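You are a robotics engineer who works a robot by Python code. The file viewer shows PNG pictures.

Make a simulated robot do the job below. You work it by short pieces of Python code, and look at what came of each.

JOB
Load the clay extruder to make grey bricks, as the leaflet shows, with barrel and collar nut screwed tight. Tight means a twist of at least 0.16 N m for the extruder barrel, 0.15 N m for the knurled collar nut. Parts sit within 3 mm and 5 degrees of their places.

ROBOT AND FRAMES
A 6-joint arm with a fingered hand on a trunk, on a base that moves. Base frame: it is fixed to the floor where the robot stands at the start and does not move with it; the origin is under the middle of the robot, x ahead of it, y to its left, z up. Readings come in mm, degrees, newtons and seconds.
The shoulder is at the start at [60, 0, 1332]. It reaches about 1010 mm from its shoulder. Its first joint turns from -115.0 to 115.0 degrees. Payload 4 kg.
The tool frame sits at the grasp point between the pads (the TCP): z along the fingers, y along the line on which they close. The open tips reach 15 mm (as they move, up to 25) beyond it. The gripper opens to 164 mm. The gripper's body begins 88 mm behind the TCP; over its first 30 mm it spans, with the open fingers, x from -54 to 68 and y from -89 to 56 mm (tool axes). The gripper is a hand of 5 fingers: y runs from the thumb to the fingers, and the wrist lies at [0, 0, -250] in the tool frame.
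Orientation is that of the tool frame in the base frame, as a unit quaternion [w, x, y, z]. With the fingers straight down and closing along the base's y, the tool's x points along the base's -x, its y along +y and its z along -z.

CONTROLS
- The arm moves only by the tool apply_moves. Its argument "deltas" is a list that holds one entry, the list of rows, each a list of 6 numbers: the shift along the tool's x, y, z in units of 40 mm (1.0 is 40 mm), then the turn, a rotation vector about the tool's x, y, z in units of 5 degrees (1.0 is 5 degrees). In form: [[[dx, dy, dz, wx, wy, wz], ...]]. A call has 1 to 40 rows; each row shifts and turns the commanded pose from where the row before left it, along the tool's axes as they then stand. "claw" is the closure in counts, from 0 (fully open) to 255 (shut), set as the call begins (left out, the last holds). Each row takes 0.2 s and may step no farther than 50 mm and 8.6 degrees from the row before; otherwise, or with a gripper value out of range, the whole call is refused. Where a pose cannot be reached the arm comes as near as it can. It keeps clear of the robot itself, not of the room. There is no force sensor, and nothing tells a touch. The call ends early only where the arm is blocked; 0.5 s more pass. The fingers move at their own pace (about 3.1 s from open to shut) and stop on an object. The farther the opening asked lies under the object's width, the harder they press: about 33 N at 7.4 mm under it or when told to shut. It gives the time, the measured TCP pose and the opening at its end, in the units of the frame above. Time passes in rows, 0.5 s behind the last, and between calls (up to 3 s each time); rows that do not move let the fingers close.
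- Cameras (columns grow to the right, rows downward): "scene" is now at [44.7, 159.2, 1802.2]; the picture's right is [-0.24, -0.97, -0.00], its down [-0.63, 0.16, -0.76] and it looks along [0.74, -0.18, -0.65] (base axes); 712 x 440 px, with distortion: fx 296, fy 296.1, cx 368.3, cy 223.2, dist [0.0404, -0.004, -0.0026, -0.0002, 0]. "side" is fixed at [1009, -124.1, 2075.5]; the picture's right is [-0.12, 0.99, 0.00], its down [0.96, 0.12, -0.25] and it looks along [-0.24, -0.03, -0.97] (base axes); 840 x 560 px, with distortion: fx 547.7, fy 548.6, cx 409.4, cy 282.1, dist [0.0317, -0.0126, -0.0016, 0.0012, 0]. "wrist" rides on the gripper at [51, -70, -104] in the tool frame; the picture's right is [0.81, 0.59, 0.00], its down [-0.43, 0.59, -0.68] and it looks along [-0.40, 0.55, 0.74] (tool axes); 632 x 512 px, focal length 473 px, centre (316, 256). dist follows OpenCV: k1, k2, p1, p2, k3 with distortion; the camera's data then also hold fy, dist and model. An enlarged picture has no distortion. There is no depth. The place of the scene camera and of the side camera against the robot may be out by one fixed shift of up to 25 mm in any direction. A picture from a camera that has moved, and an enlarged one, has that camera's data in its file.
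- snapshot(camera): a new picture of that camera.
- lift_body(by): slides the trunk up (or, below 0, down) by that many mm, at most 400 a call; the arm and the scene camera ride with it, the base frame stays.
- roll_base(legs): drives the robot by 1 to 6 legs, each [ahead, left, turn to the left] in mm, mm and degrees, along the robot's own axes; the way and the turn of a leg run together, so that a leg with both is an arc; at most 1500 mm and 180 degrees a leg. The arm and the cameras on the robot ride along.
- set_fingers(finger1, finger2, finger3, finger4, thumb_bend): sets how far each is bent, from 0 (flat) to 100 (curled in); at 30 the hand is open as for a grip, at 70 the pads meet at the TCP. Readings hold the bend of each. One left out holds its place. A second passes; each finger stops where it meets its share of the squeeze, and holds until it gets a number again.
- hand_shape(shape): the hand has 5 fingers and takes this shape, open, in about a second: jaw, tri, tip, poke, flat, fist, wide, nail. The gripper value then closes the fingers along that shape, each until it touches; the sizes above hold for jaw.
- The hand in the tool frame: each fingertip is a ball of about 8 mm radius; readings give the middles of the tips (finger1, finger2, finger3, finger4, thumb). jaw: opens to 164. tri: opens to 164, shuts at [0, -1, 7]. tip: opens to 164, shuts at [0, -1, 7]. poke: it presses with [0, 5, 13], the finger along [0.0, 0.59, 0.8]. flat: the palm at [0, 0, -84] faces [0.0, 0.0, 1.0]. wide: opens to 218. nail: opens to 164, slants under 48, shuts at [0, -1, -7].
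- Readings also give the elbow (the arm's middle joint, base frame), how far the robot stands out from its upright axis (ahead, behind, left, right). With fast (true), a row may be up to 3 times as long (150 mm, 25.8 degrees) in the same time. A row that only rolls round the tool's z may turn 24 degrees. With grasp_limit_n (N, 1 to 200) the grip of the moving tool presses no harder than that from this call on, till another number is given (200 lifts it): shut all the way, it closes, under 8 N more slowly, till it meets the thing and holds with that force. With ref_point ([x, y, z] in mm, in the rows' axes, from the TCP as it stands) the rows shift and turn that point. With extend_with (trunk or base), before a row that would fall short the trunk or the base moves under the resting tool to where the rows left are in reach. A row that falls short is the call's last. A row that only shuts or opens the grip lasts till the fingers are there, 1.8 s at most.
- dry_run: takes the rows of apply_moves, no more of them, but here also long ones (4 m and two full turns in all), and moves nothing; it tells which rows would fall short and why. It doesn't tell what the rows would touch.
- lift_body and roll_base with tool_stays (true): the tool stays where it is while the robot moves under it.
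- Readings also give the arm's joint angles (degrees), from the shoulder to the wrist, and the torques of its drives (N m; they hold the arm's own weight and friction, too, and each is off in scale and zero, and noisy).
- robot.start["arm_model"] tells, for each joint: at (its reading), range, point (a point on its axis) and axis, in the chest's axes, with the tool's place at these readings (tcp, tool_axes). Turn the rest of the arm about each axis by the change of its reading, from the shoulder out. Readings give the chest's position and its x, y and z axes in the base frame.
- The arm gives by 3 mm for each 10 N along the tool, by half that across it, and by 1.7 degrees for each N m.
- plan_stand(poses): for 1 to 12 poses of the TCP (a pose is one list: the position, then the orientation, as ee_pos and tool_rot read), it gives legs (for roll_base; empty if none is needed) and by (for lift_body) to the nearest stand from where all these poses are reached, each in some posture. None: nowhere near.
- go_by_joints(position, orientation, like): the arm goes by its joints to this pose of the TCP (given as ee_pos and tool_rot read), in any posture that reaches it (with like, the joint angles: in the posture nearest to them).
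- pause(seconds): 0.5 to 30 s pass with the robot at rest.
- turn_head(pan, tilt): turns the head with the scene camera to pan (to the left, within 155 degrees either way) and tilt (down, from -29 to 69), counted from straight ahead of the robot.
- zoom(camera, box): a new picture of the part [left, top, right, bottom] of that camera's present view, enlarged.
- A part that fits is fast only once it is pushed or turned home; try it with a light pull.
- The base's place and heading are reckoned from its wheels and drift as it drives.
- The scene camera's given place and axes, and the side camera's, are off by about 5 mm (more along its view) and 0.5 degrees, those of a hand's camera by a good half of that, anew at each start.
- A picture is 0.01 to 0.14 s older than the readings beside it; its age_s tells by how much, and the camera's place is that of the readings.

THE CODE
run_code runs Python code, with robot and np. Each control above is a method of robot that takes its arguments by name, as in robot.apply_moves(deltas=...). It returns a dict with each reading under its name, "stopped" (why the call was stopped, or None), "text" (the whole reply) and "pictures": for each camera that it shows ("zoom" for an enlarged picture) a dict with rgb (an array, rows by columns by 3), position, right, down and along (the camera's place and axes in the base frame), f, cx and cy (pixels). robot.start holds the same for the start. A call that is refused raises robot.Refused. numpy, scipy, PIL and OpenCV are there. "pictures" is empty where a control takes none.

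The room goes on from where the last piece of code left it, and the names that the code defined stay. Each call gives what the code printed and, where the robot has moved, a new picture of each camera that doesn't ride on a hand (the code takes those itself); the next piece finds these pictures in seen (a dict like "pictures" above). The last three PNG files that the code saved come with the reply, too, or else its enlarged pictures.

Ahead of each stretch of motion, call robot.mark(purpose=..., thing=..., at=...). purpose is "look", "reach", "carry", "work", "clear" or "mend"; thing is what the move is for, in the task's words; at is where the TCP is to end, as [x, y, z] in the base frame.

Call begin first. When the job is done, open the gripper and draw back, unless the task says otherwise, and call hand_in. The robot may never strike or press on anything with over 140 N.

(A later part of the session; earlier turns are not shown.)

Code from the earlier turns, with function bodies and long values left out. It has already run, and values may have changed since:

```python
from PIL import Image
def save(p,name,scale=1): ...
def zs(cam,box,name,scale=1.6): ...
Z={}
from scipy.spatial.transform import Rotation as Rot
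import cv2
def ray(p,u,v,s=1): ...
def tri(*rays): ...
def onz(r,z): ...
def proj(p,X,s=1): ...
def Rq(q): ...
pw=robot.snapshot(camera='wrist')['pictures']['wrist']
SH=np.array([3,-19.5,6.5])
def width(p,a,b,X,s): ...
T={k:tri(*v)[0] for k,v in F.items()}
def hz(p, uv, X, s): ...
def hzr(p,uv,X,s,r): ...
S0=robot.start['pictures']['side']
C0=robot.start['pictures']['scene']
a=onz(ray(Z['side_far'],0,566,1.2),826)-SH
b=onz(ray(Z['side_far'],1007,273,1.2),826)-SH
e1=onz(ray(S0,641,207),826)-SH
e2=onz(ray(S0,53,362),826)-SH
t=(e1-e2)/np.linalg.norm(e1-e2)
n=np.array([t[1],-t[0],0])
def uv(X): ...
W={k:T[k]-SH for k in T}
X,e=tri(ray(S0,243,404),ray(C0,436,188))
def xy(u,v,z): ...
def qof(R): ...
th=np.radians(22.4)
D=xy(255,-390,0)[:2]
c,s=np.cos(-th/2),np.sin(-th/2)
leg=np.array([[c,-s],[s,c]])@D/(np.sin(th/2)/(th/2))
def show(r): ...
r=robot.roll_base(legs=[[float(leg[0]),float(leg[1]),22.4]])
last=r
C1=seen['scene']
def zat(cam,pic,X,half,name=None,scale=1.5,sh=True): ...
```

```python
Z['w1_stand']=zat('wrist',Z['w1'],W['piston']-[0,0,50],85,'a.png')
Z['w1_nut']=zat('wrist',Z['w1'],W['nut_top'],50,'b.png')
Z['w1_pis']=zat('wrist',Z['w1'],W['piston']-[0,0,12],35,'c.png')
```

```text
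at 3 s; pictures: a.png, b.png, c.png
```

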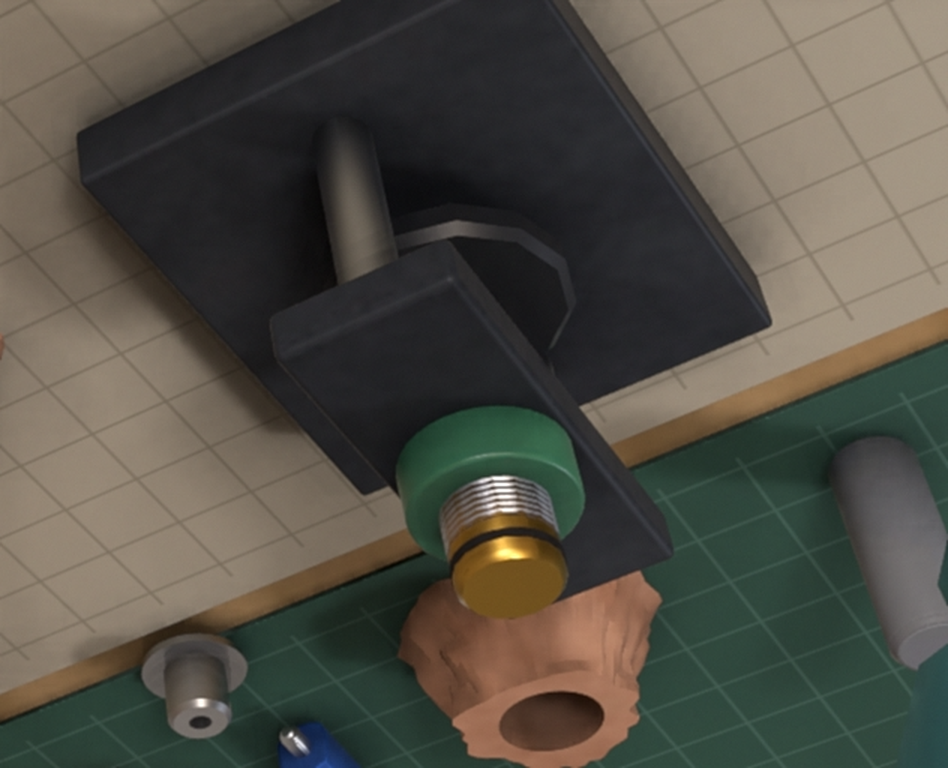

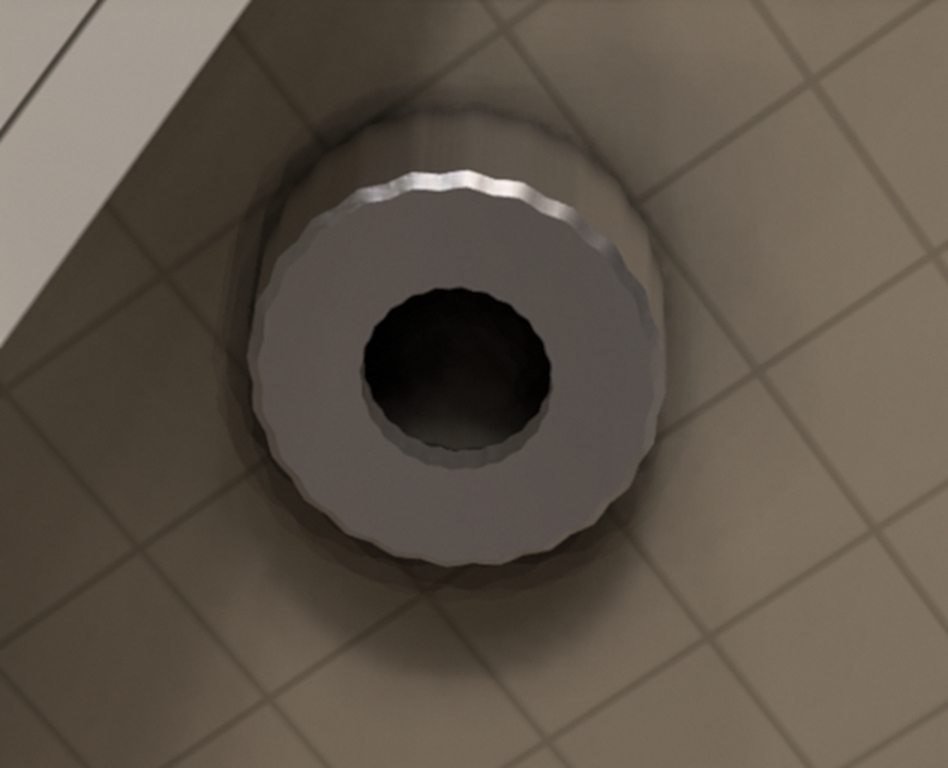

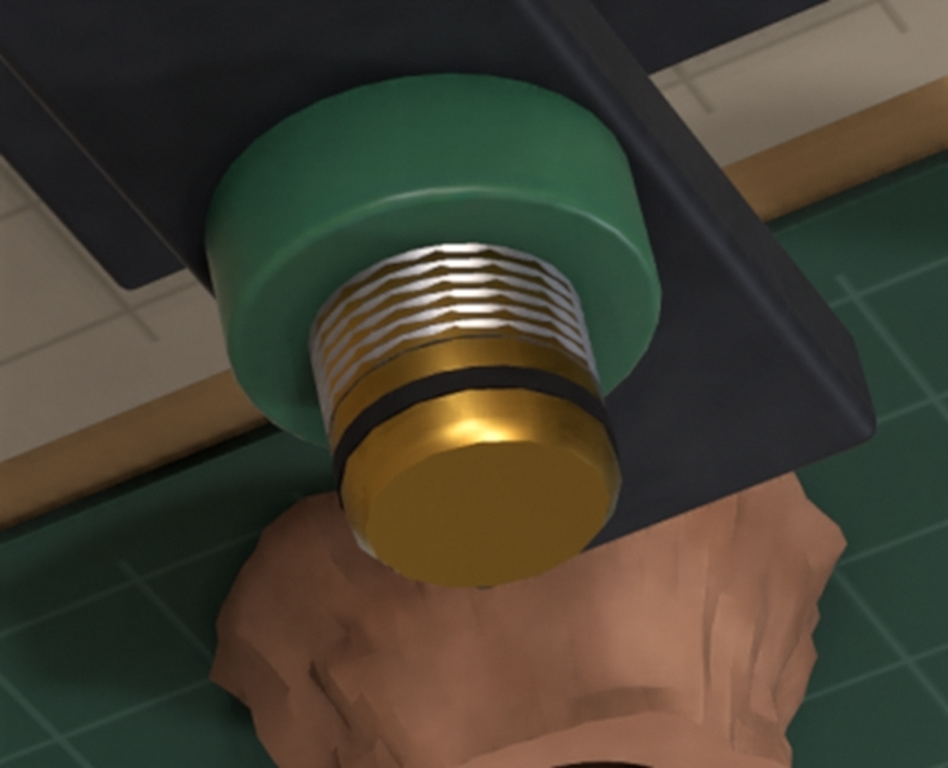

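```python
from scipy.interpolate import CubicSpline, PchipInterpolator
from scipy.spatial.transform import Slerp
def sray(p,u,v,s=1.5,sh=None):
    o,d=ray(p,u,v,s); return o-(SH if sh is None else sh),d
print('piston',tri(sray(Z['s1_stand'],563,242),ray(Z['w1_pis'],485,514,1.5)), onz(ray(Z['w1_pis'],485,514,1.5),923.1), onz(sray(Z['s1_stand'],563,242),923.1))
print('c1',tri(sray(Z['s1_stand'],366,645),ray(Z['w1_stand'],770,323,1.5)),W['base_c1(near,left)'])
print('br2',tri(sray(Z['s1_stand'],760,323),ray(Z['w1_stand'],453,277,1.5)),W['br2'])
print('nut',onz(ray(Z['w1_nut'],456,378,1.5),835.7),W['nut_top'])
print('barrel',onz(sray(Z['s1_barrel'],573,225),893.8),W['barrel_top'])
CAMAZ=np.degrees(np.arctan2(-70,51))
def Rdown(caz,tilt_dir=None,tilt=0):
    # tool pointing down, wrist camera at azimuth caz (deg, base frame); the wrist leans by tilt toward tilt_dir
    R=np.diag([-1.,1,-1]); a0=np.degrees(np.arctan2(-70,-51))
    R=Rot.from_euler('z',caz-a0,degrees=True).as_matrix()@R
    if tilt:
        d=np.array(tilt_dir,float); d/=np.linalg.norm(d)
        R=Rot.from_rotvec(np.cross([0,0,1],d)*np.radians(tilt)).as_matrix()@R
    return R
def camaz(R):
    v=R@np.array([51,-70,0.]); return np.degrees(np.arctan2(v[1],v[0]))
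class St: pass
S=St(); S.p=np.array(last['ee_pos']); S.R=Rq(last['tool_rot']); S.log=[]
def rows_from(poses,p=None,R=None):
    p=S.p.copy() if p is None else p; R=S.R.copy() if R is None else R; rows=[]
    for q,Q in poses:
        rows.append([float(x) for x in np.r_[R.T@(q-p)/40,np.degrees(Rot.from_matrix(R.T@Q).as_rotvec())/5]]); p,R=q,Q
    return rows
def path(wps,step=38,rstep=7.5,nmin=1,ease=True):
    P=np.array([S.p]+[w[0] for w in wps],float); Rs=Rot.from_matrix(np.array([S.R]+[w[1] for w in wps]))
    seg=np.array([max(np.linalg.norm(P[i+1]-P[i])/step,np.degrees((Rs[i].inv()*Rs[i+1]).magnitude())/rstep,1e-3) for i in range(len(wps))])
    s=np.r_[0,np.cumsum(seg)]; f=PchipInterpolator(s,P) if len(wps)>1 else (lambda x: P[0]+np.outer(x/s[-1],P[1]-P[0]))
    sl=Slerp(s,Rs); N=max(nmin,int(np.ceil(s[-1])))
    while True:
        w=np.ones(N)
        if ease and N>=4: w[0]=.5; w[-1]=.35; w[-2]=.7
        x=np.clip(np.cumsum(w)/w.sum()*s[-1],0,s[-1])
        poses=list(zip(f(x),sl(x).as_matrix())); r=np.array(rows_from(poses))
        if np.linalg.norm(r[:,:3],axis=1).max()*40<=min(48,step*1.2) and np.linalg.norm(r[:,3:],axis=1).max()*5<=min(8.4,rstep*1.15): return poses
        N+=1
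def run(poses,claw=None,hold=0,quiet=False,**kw):
    global last
    rows=rows_from(poses)+[[0.]*6]*hold
    if claw is not None: kw['claw']=int(claw)
    r=robot.apply_moves(deltas=[rows],**kw); last=r
    if poses: S.p,S.R=np.array(poses[-1][0]),np.array(poses[-1][1])
    mp=np.array(r['ee_pos']); mR=Rq(r['tool_rot'])
    S.log.append((S.p.copy(),S.R.copy(),r))
    if not quiet or r['stopped']:
        print('rows',len(rows),'stopped',r['stopped'],'t',r['time_s'],'pos',mp,'err',mp-S.p,'roterr',np.degrees(Rot.from_matrix(mR@S.R.T).as_rotvec()),'gap',r['finger_gap'])
        print('  q',r['joint angles'],'tau',r['joint torques']); print('  tips',r['fingertips'],'bend',r['bend'])
    return r
print(camaz(S.R),uv(S.p))
Rb=Rdown(-100,-n,4)
wps=[(xy(790,-615,1122),Rdown(-101,-n,2)),(xy(945,-618,1040),Rb),(xy(975,-620,975),Rb)]
poses=path(wps); 
for q,_ in poses: print(uv(q))
print(robot.dry_run(deltas=[rows_from(poses+[(xy(991,-622,880),Rb)])])['text'])
```

```text
piston (array([ 795.32, -114.54,  924.48]), [0.57, 0.57]) [ 795.64 -112.12  923.1 ] [ 795.41 -114.78  923.1 ]
c1 (array([726.76, -76.26, 837.23]), [0.67, 0.67]) [725.18 -74.42 838.97]
br2 (array([ 797.41, -166.84,  893.52]), [0.28, 0.28]) [ 796.25 -164.39  894.  ]
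nut [ 890.67 -351.37  835.7 ] [ 889.53 -350.14  835.66]
barrel [1153.01 -202.27  893.8 ] [1153.26 -198.37  893.8 ]
-102.89436514599282 [ 614.73 -729.47 1120.6 ]
[ 630.93 -713.05 1120.96]
[ 664.06 -683.12 1121.48]
[ 697.71 -657.59 1121.79]
[ 731.34 -637.11 1121.95]
[ 764.39 -622.31 1122.  ]
[ 796.53 -613.81 1121.73]
[ 832.99 -611.1  1113.28]
[ 872.42 -612.2  1095.55]
[ 909.66 -615.05 1071.99]
[ 939.55 -617.65 1046.11]
[ 959.85 -618.84 1016.23]
[ 970.68 -619.59  989.26]
[ 975. -620.  975.]
every row is in reach
fingertips at the last pose, as now bent (base frame): [[1087.0, -259.0, 868.0], [1071.0, -154.0, 870.0], [1166.0, -108.0, 878.0], [1239.0, -184.0, 880.0], [1190.0, -277.0, 875.0]]
at 3 s; pictures: scene, side
```

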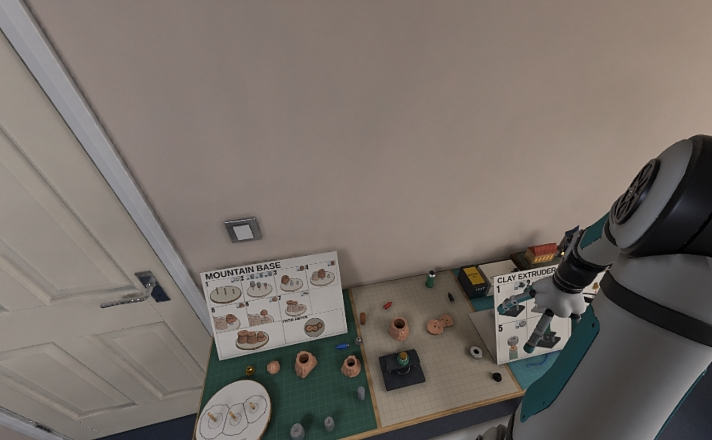

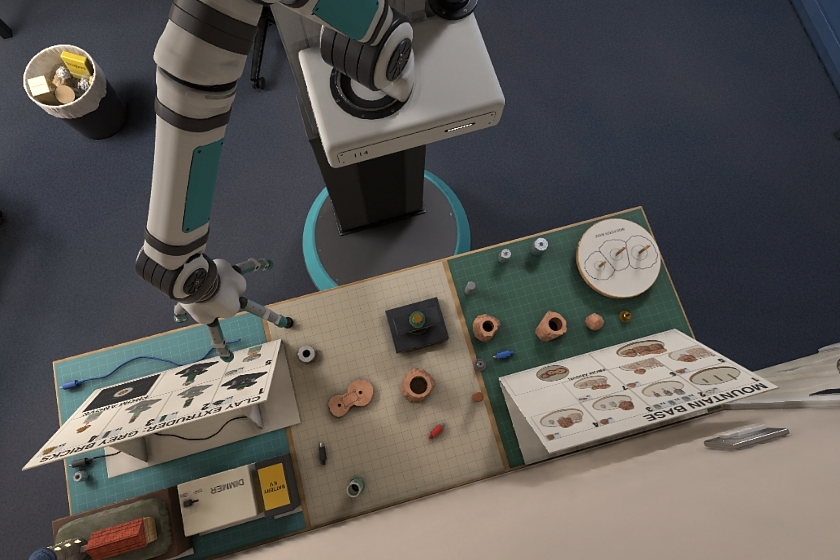

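```python
robot.mark(purpose='reach',thing='extruder barrel',at=[1153,-201,885])
r=run(poses,claw=180)
print(r['pictures'].keys())
Z['w2']=robot.snapshot(camera='wrist')['pictures']['wrist']; save(Z['w2'],'a.png',1.5)
C=robot.snapshot(camera='scene')['pictures']['scene']
Z['s2']=zat('scene',C,S.p+[0,0,20],70,'b.png')
Z['d2']=zat('side',S0,S.p+[0,0,60],110,'c.png',1.2)
```

```text
rows 13 stopped None t 6.3 pos [1134.  -202.2  978. ] err [-3.59  0.05  3.  ] roterr [-0.17 -0.1  -0.18] gap 46.6
  q [20.7, 64.1, 0.0, 64.6, 1.7, 47.2, -114.6] tau [0.53, -38.76, -0.35, -7.45, 0.11, -0.11, -0.09]
  tips [[30.5, -10.1, 7.1], [18.8, 25.9, 6.7], [-19.5, 25.5, 7.4], [-29.3, -10.2, 6.8], [0.8, -32.0, 7.1]] bend [58.0, 58.0, 58.0, 58.0, 59.0]
dict_keys([])
at 6 s; pictures: scene, side, a.png, b.png, c.png
```

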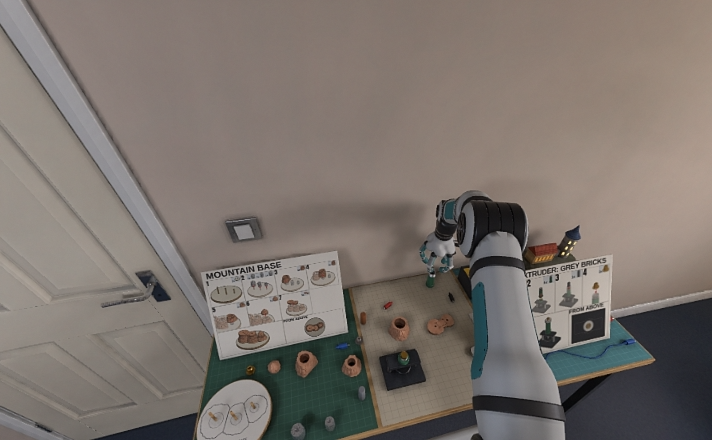

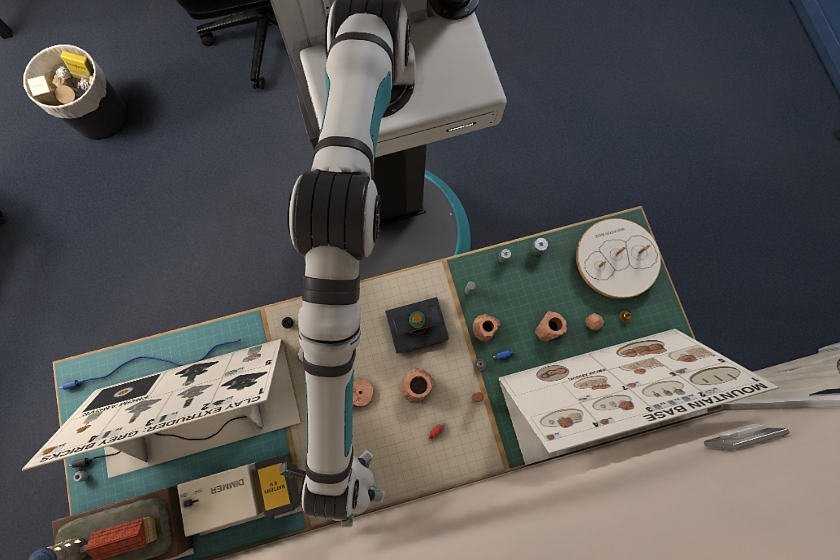

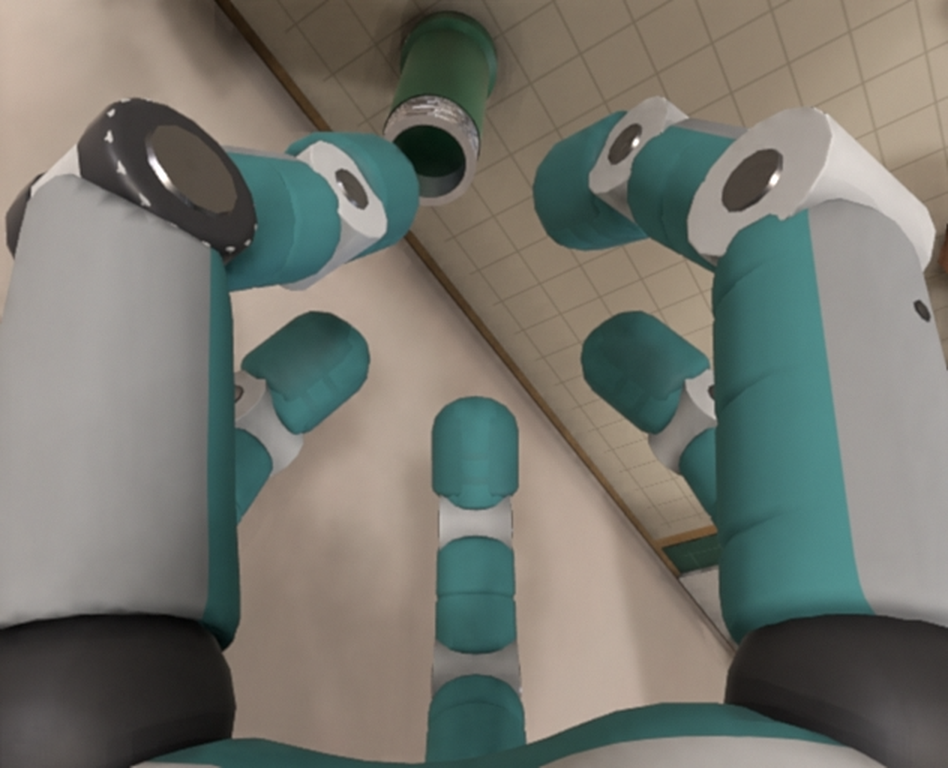

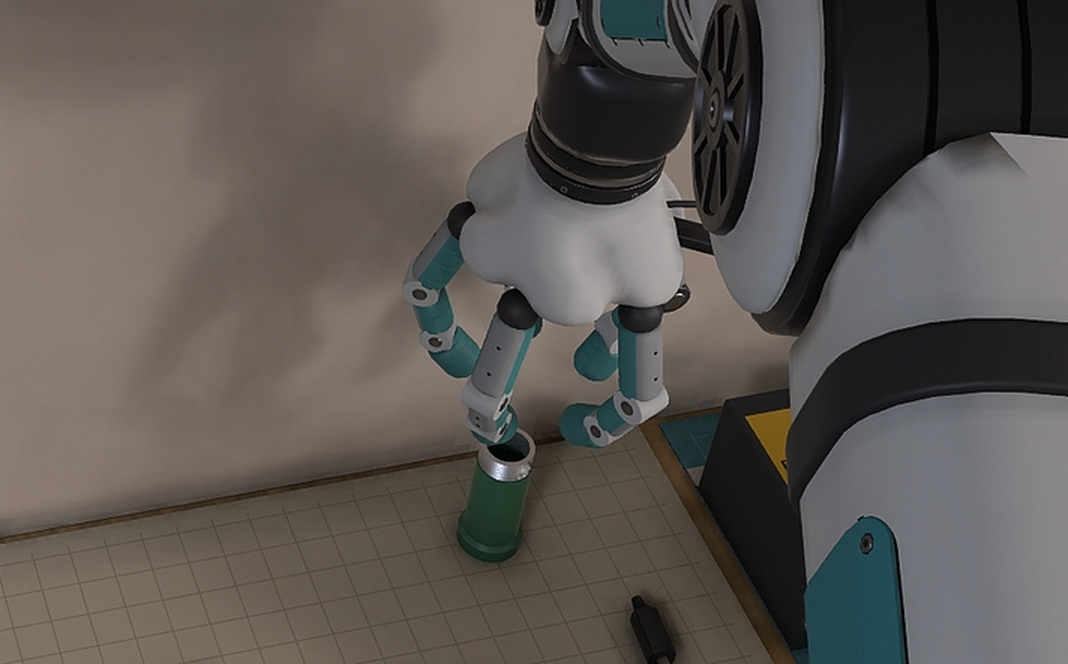

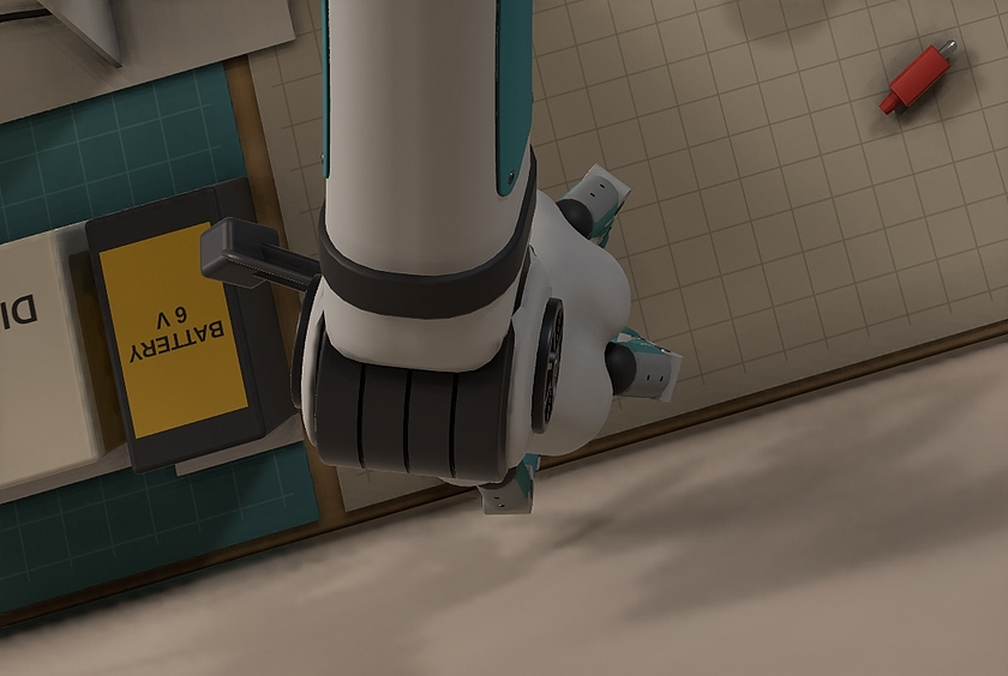

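```python
r=robot.snapshot(camera='wrist'); print({k:v for k,v in r.items() if k not in('pictures','text')}); print(r['text'])
def camtool(p,rd):
    R=Rq(rd['tool_rot']); P=np.array(rd['ee_pos']); return R.T@(p['position']-P),R.T@p['right'],R.T@p['down'],R.T@p['along']
print(camtool(Z['w2'],last)); print(camtool(pw,robot.start))
mp=np.array(last['ee_pos']); mR=Rq(last['tool_rot'])
def inplane(rr,az,off):
    # intersect ray with the plane of the finger at azimuth az (tool), offset off sideways
    o=mR.T@(rr[0]-mp); d=mR.T@rr[1]; e=np.array([np.cos(np.radians(az)),np.sin(np.radians(az)),0]); nn=np.array([-e[1],e[0],0])
    tt=(off-o@nn)/(d@nn); X=o+tt*d; return round(X@e,1),round(X[2],1)
for off in (-8,-9,-10):
  print('f1 knuckle',inplane(ray(Z['w2'],752,180,1.5),-18,off),'2nd',inplane(ray(Z['w2'],626,143,1.5),-18,off),'outer',inplane(ray(Z['w2'],822,113,1.5),-18,off),'| thumb',inplane(ray(Z['w2'],183,170,1.5),-90,-off),inplane(ray(Z['w2'],349,188,1.5),-90,-off))
for nm,a,b in [('f3 knuckle',(419,294),(672,380))]:
    X,e=tri(sray(Z['s2'],*a),sray(Z['d2'],*b,1.2)); print(nm,mR.T@(X-mp),e)
print('f4 knuckle outer from side', uv(onz(sray(Z['d2'],531,514,1.2),mp[2]+35)), uv(mp))
for i,tp in enumerate(last['fingertips']):
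    X=mp+mR@np.array(tp); print(i,proj(Z['w2'],X,1.5),proj(Z['s2'],X+SH,1.5))
Z['w2_b']=zs('wrist',[235,0,365,145],'a.png',1.5)
```

```text
{'stopped': None, 'taken': ''}
taken
(array([  49.07,  -70.46, -103.03]), array([0.81, 0.59, 0.  ]), array([-0.43,  0.6 , -0.68]), array([-0.4 ,  0.55,  0.74]))
(array([  49.86,  -69.21, -104.16]), array([0.81, 0.59, 0.  ]), array([-0.43,  0.6 , -0.68]), array([-0.4 ,  0.55,  0.73]))
f1 knuckle (np.float64(57.6), np.float64(-33.8)) 2nd (np.float64(45.7), np.float64(-3.0)) outer (np.float64(66.2), np.float64(-33.6)) | thumb (np.float64(61.8), np.float64(-38.7)) (np.float64(43.3), np.float64(-13.1))
f1 knuckle (np.float64(57.8), np.float64(-35.4)) 2nd (np.float64(46.2), np.float64(-5.2)) outer (np.float64(66.3), np.float64(-35.2)) | thumb (np.float64(62.0), np.float64(-40.2)) (np.float64(43.9), np.float64(-15.3))
f1 knuckle (np.float64(58.1), np.float64(-37.0)) 2nd (np.float64(46.7), np.float64(-7.5)) outer (np.float64(66.3), np.float64(-36.8)) | thumb (np.float64(62.2), np.float64(-41.8)) (np.float64(44.6), np.float64(-17.5))
f3 knuckle [-38.2   50.92 -24.49] [3.94, 3.94]
f4 knuckle outer from side [1038.58 -626.4  1013.  ] [ 971.7  -618.58  978.  ]
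0 [593.94 205.78] [577.51 414.72]
1 [631.04 365.71] [498.36 412.  ]
2 [478.49 437.19] [465.34 351.91]
3 [337.64 361.76] [523.23 320.49]
4 [378.46 204.28] [590.6  357.46]
at 6 s; pictures: a.png
```

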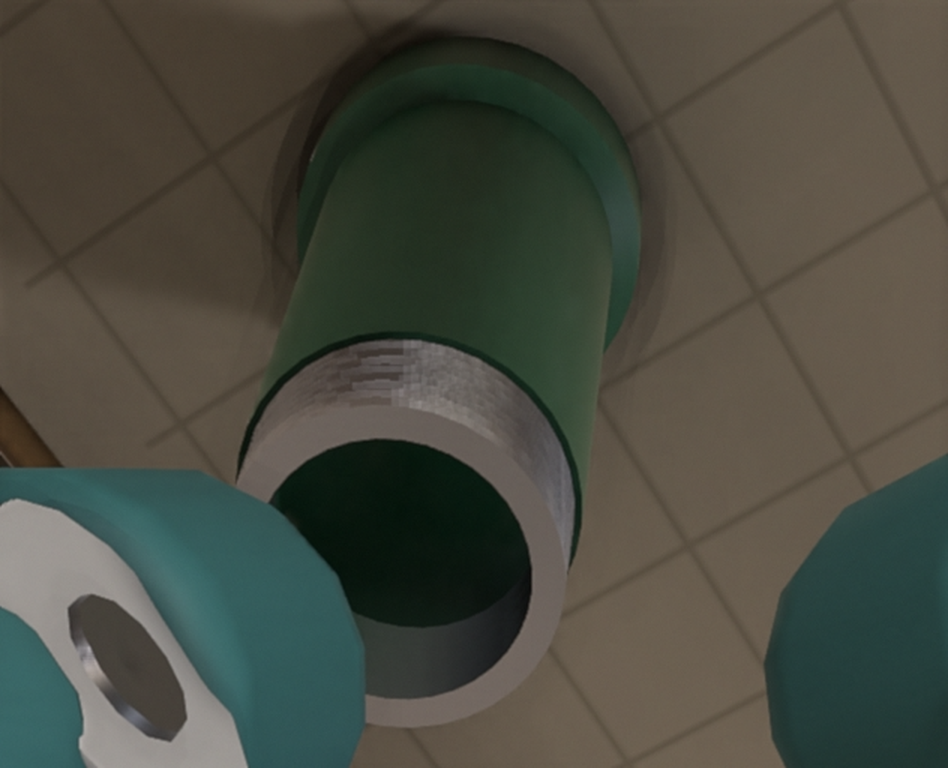

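```python
from scipy.optimize import least_squares
from scipy.ndimage import map_coordinates, gaussian_filter
CT=np.array([51,-70,-104.])
def camR(p):
    A=np.array([p['right'],p['down'],p['along']]).T
    return A@CAM_A.T
CAM_A=np.array(camtool(pw,robot.start)[1:]).T
# nominal symmetric axes
e=np.array([np.cos(np.radians(-54)),np.sin(np.radians(-54)),0]); al=CAM_A[:,2]; ang=np.arccos(al[2]); print(np.degrees(ang),CAM_A)
def camtcp(p): return p['position']-camR(p)@CT
print('cam tcp',camtcp(Z['w2']),camtcp(Z['w2_b']),'cmd',S.p,'read',mp)
print('cam tcp w1',camtcp(Z['w1']),[846.1,-440.6,1120.6],'w0',camtcp(pw))
def circ(c,r,ax=(0,0,1),a=None):
    ax=np.array(ax,float); ax/=np.linalg.norm(ax); e1=np.array([1.,0,0])-ax[0]*ax; e1/=np.linalg.norm(e1); e2=np.cross(ax,e1)
    a=np.linspace(0,2*np.pi,181) if a is None else a
    return np.array(c)+r*(np.outer(np.cos(a),e1)+np.outer(np.sin(a),e2))
def overlay(p,curves,name,s=1.5,gain=1.0,sh=0):
    im=np.clip(np.asarray(p['rgb']).astype(float)*gain,0,255).astype(np.uint8)
    im=cv2.resize(im,None,fx=s,fy=s,interpolation=cv2.INTER_CUBIC)
    cols=[(255,0,0),(255,255,0),(0,255,255),(255,0,255),(255,255,255),(0,255,0)]
    for i,c in enumerate(curves):
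        q=proj(p,np.array(c)+sh,s)
        for x,y in q[::2] if len(q)>20 else q:
            if np.isfinite(x) and abs(x)<1e4 and abs(y)<1e4: cv2.circle(im,(int(round(x*16)),int(round(y*16))),14,cols[i%6],-1,cv2.LINE_AA,4)
    Image.fromarray(im).save(name)
def fitcirc(p,pts,z=None,r=None,s=1.5,c0=None,ax=(0,0,1),sh=0):
    rs=[ray(p,u,v,s) for u,v in pts]; rs=[(o-sh,d) for o,d in rs]; ax=np.array(ax,float)
    def f(x):
        c=np.array([x[0],x[1],z if z is not None else x[2]]); rr=r if r is not None else x[2]
        return [np.linalg.norm(o+d*((c-o)@ax)/(d@ax)-c)-rr for o,d in rs]
    x0=[c0[0],c0[1],c0[2] if z is None else 10.]
    o=least_squares(f,x0); return o.x,np.round(np.std(o.fun),3)
outer=[(390,407),(300,425),(480,443),(548,520),(566,600),(545,660),(480,714),(410,727),(250,467)]
inner=[(385,439),(310,460),(470,470),(520,530),(532,590),(505,655),(440,694),(385,697),(275,497)]
print(fitcirc(Z['w2_b'],outer,z=893.8,c0=[1153,-201,893]),fitcirc(Z['w2_b'],inner,z=893.8,c0=[1153,-201,893]))
print(fitcirc(Z['w2_b'],outer,r=13.6,c0=[1153,-201,893]))
B=np.array([*fitcirc(Z['w2_b'],outer,z=893.8,c0=[1153,-201,893])[0][:2],893.8]); print(B,uv(B))
dz=lambda h:np.array([0,0,h])
overlay(Z['w2_b'],[circ(B,13.6),circ(B+dz(-12),14.2),circ(B+dz(-66),17),circ(B+dz(-74),17)],'a.png',gain=1.6)
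overlay(Z['s1_barrel'],[circ(B,13.6),circ(B+dz(-12),14.2),circ(B+dz(-66),17),circ(B+dz(-74),17)],'b.png',gain=1.6,sh=SH)
```

```text
42.785555222840365 [[ 0.81 -0.43 -0.4 ]
 [ 0.59  0.6   0.55]
 [ 0.   -0.68  0.73]]
cam tcp [1136.22 -202.1   976.91] [1136.22 -202.1   976.91] cmd [1137.59 -202.25  975.  ] read [1134.  -202.2  978. ]
cam tcp w1 [ 845.76 -441.03 1120.04] [846.1, -440.6, 1120.6] w0 [ 351.13 -342.92 1119.86]
(array([1155.1 , -199.54,   13.72]), np.float64(0.216)) (array([1154.92, -199.72,   10.99]), np.float64(0.082))
(array([1154.74, -200.34,  895.44]), np.float64(0.214))
[1155.1  -199.54  893.8 ] [ 992.22 -624.15  893.8 ]
at 6 s; pictures: a.png, b.png
```

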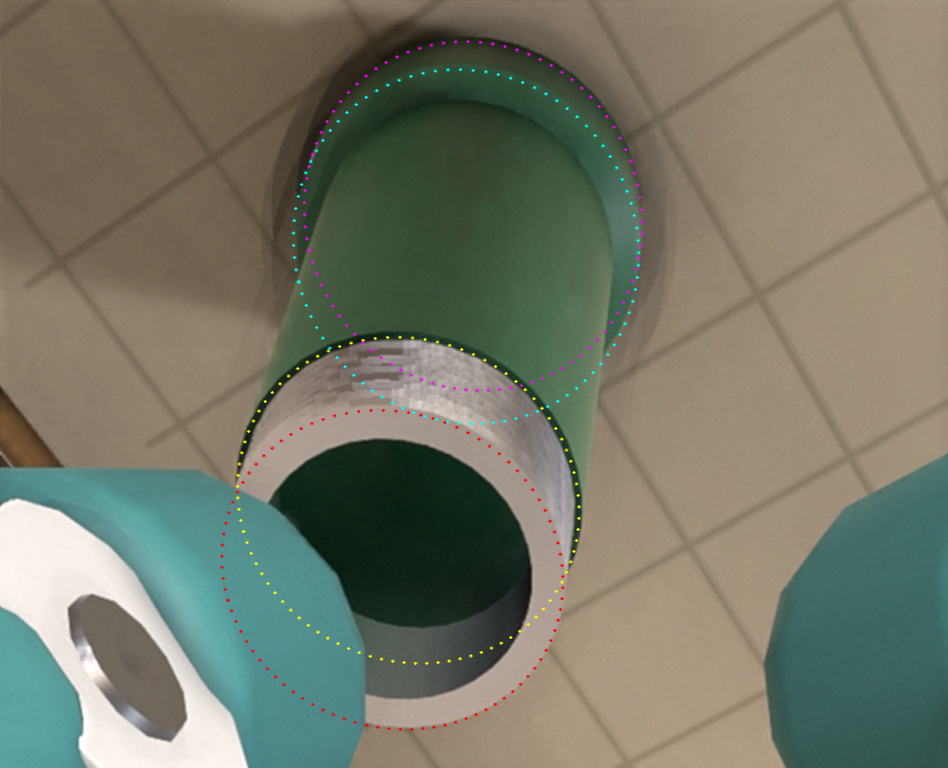

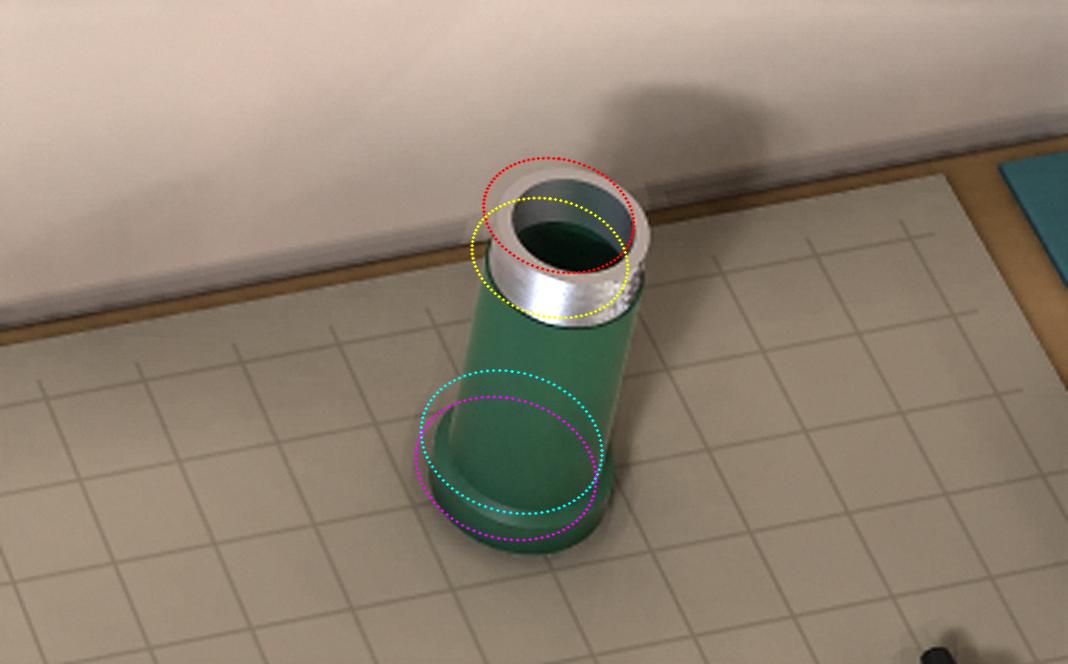

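```python
Rb=Rdown(-121.6,-n,4)
G=np.array([1155.0,-199.8,872])-Rb@np.array([0,0,7.])
wps=[(G-n*12+dz(65),Rb),(G-n*2+dz(36),Rb),(G,Rb)]
poses=path(wps,step=16,rstep=7)
for q,Q in poses: print(uv(q),round(camaz(Q),1))
r=run(poses,claw=190)
def wrist(name=None,s=1.5):
    p=robot.snapshot(camera='wrist')['pictures']['wrist']
    if name: save(p,name,s)
    print('  camtcp',camtcp(p),'-cmd',camtcp(p)-S.p,'rot',np.degrees(Rot.from_matrix(camR(p)@S.R.T).as_rotvec()))
    return p
Z['w3']=wrist('a.png')
Z['w3_b']=zs('wrist',[200,40,440,330],'b.png',1.5)
Z['d3']=zat('side',S0,S.p+[0,0,60],110,'c.png',1.2)
```

```text
[ 974.89 -621.07  970.78] -103.8
[ 976.19 -622.73  960.32] -111.6
[ 978.72 -624.02  947.82] -119.3
[ 983.67 -624.65  932.86] -121.5
[ 989.51 -624.36  915.26] -121.5
[ 990.94 -624.36  897.82] -121.5
[ 991.47 -624.36  885.32] -121.5
[ 991.54 -624.36  878.98] -121.5
rows 8 stopped None t 8.4 pos [1152.9 -200.   880.6] err [-1.65 -0.01  1.62] roterr [-0.12 -0.15  0.22] gap 41.2
  q [20.5, 79.9, 0.0, 49.2, 1.8, 46.9, -93.3] tau [0.51, -40.22, -0.34, -7.74, 0.05, -0.05, -0.1]
  tips [[26.8, -8.5, 6.6], [18.0, 22.2, 5.7], [-16.7, 22.8, 6.3], [-27.8, -9.6, 5.8], [-0.3, -28.1, 7.3]] bend [60.0, 60.0, 60.0, 60.0, 60.0]
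  camtcp [1152.72 -198.94  878.55] -cmd [-1.82  1.05 -0.44] rot [-0.12 -0.08  0.11]
at 8 s; pictures: scene, side, a.png, b.png, c.png
```

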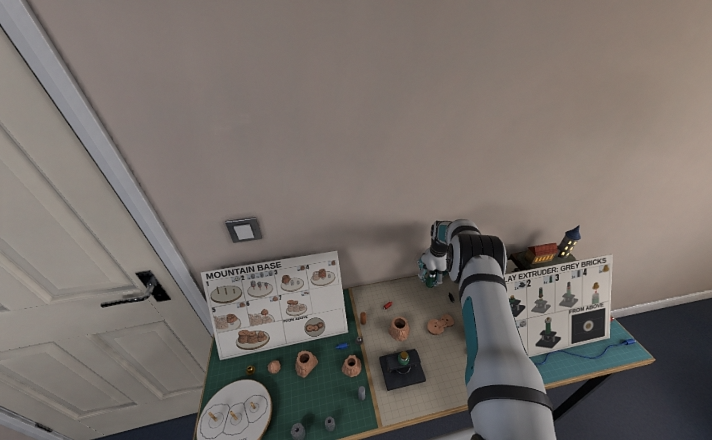

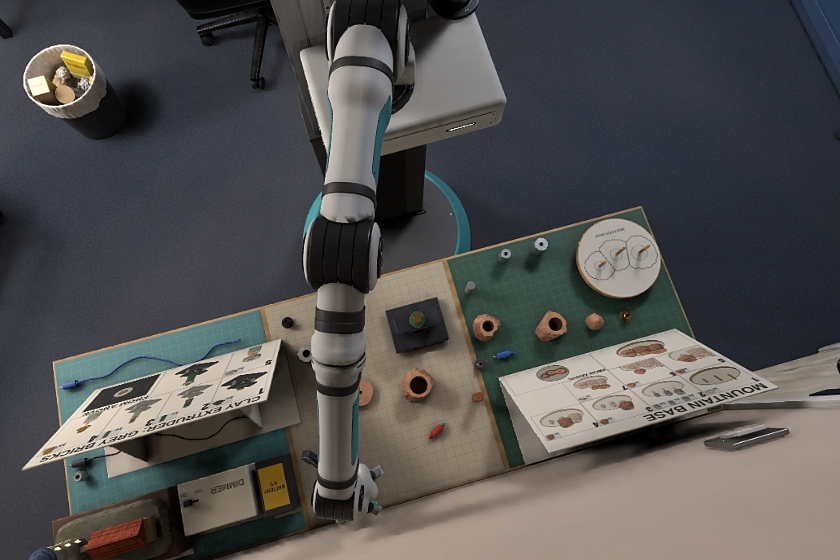

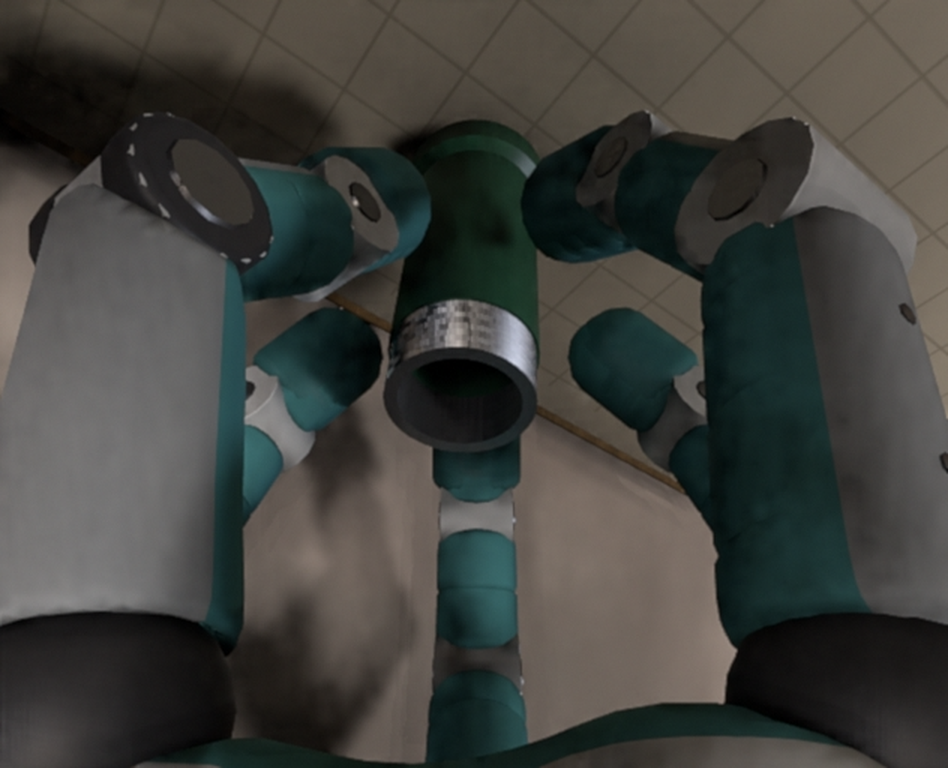

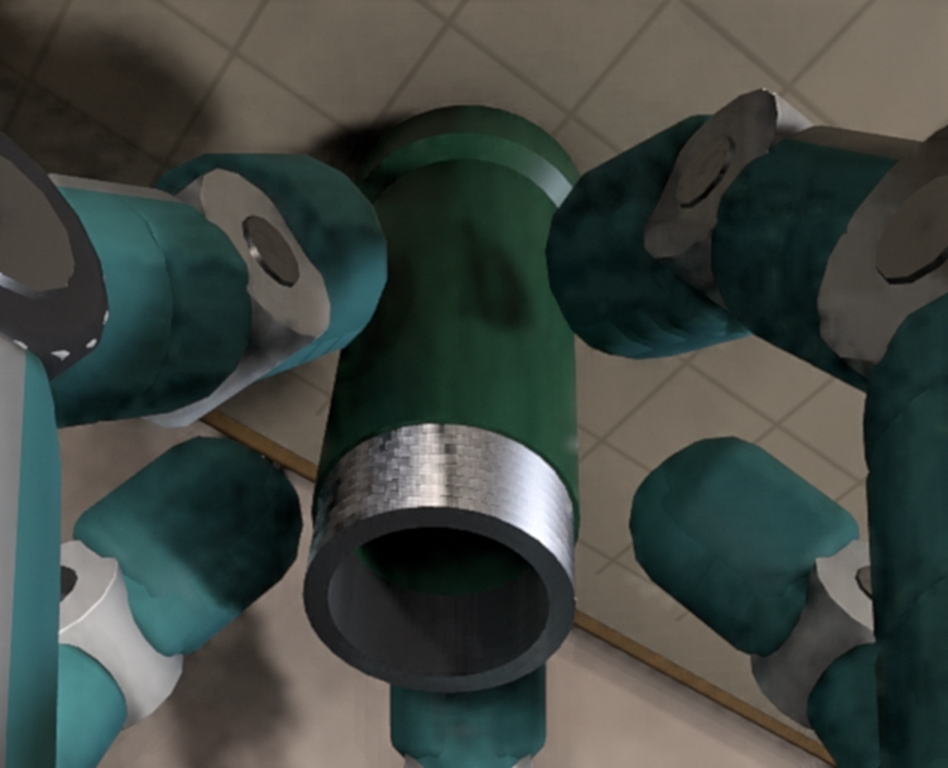

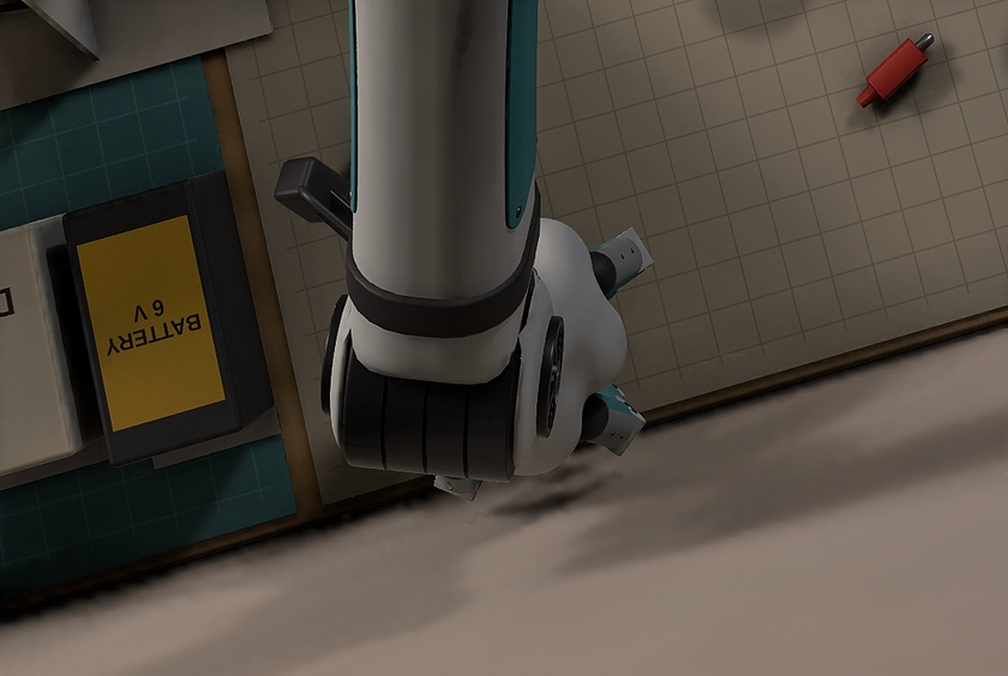

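```python
def totool(p):
    q=dict(p); q['position']=CT.copy(); q['right'],q['down'],q['along']=CAM_A.T; return q
outer=[(440,508),(360,526),(520,531),(574,600),(304,592),(440,692),(350,666),(530,667)]
inner=[(440,526),(329,595),(549,600),(440,675),(370,543),(510,545)]
p=Z['w3_b']
for pts,rr in((outer,13.7),(inner,11)):
    print(fitcirc(p,pts,z=893.8,c0=B),fitcirc(p,pts,r=rr,c0=B))
# triangulate with the earlier view
X,e=tri(ray(p,*proj(p,np.r_[fitcirc(p,outer,z=893.8,c0=B)[0][:2],893.8],1.5),1.5),ray(Z['w2_b'],*proj(Z['w2_b'],B,1.5),1.5)); print(X,e)
B3=np.r_[fitcirc(p,outer,z=893.8,c0=B)[0][:2],893.8]
ring=camtcp(p)+camR(p)@np.array([0,0,7.]); print('ring centre',ring,'offset',B3-ring)
overlay(p,[circ(B3,13.7),circ(B3+dz(-12),14.2),circ(B3+dz(-67),17),circ(B3+dz(-75),17)],'a.png',gain=1.6)
```

```text
(array([1153.77, -200.19,   13.29]), np.float64(0.211)) (array([1155.38, -197.9 ,  891.25]), np.float64(0.217))
(array([1153.45, -200.3 ,   10.87]), np.float64(0.129)) (array([1154.1 , -199.38,  892.78]), np.float64(0.131))
[1155.51 -198.12  891.27] [0.24, 0.24]
ring centre [1153.19 -198.77  871.56] offset [ 0.58 -1.42 22.24]
at 8 s; pictures: a.png
```

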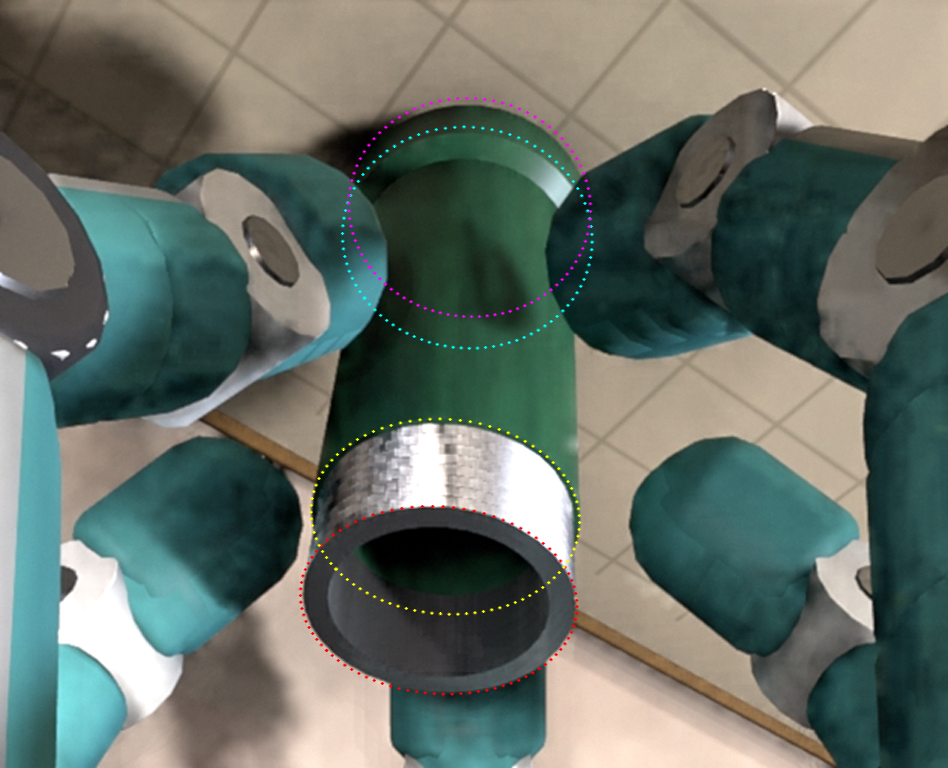

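```python
r=run([(S.p+np.array([1.2,-0.4,0]),S.R)],claw=255,hold=2,grasp_limit_n=15)
Z['w4']=wrist()
Z['w4_b']=zs('wrist',[200,40,440,330],'a.png',1.5)
C=robot.snapshot(camera='scene')['pictures']['scene']
Z['s4']=zat('scene',C,S.p+[0,0,-10],40,'b.png')
```

```text
rows 3 stopped None t 9.4 pos [1153.5 -200.   880. ] err [-2.25  0.39  1.02] roterr [-0.12 -0.15  0.22] gap 23.1
  q [20.6, 80.2, 0.0, 48.6, 1.8, 47.2, -93.3] tau [0.05, -38.99, -0.59, -7.23, 0.15, -0.07, -0.05]
  tips [[20.0, -6.9, 7.3], [12.8, 18.4, 6.8], [-13.4, 18.0, 7.0], [-20.0, -6.7, 7.0], [-0.1, -20.7, 6.7]] bend [63.0, 63.0, 63.0, 64.0, 65.0]
  camtcp [1154.5  -199.78  878.56] -cmd [-1.25  0.61 -0.42] rot [-0.11 -0.07  0.04]
at 9 s; pictures: scene, side, a.png, b.png
```

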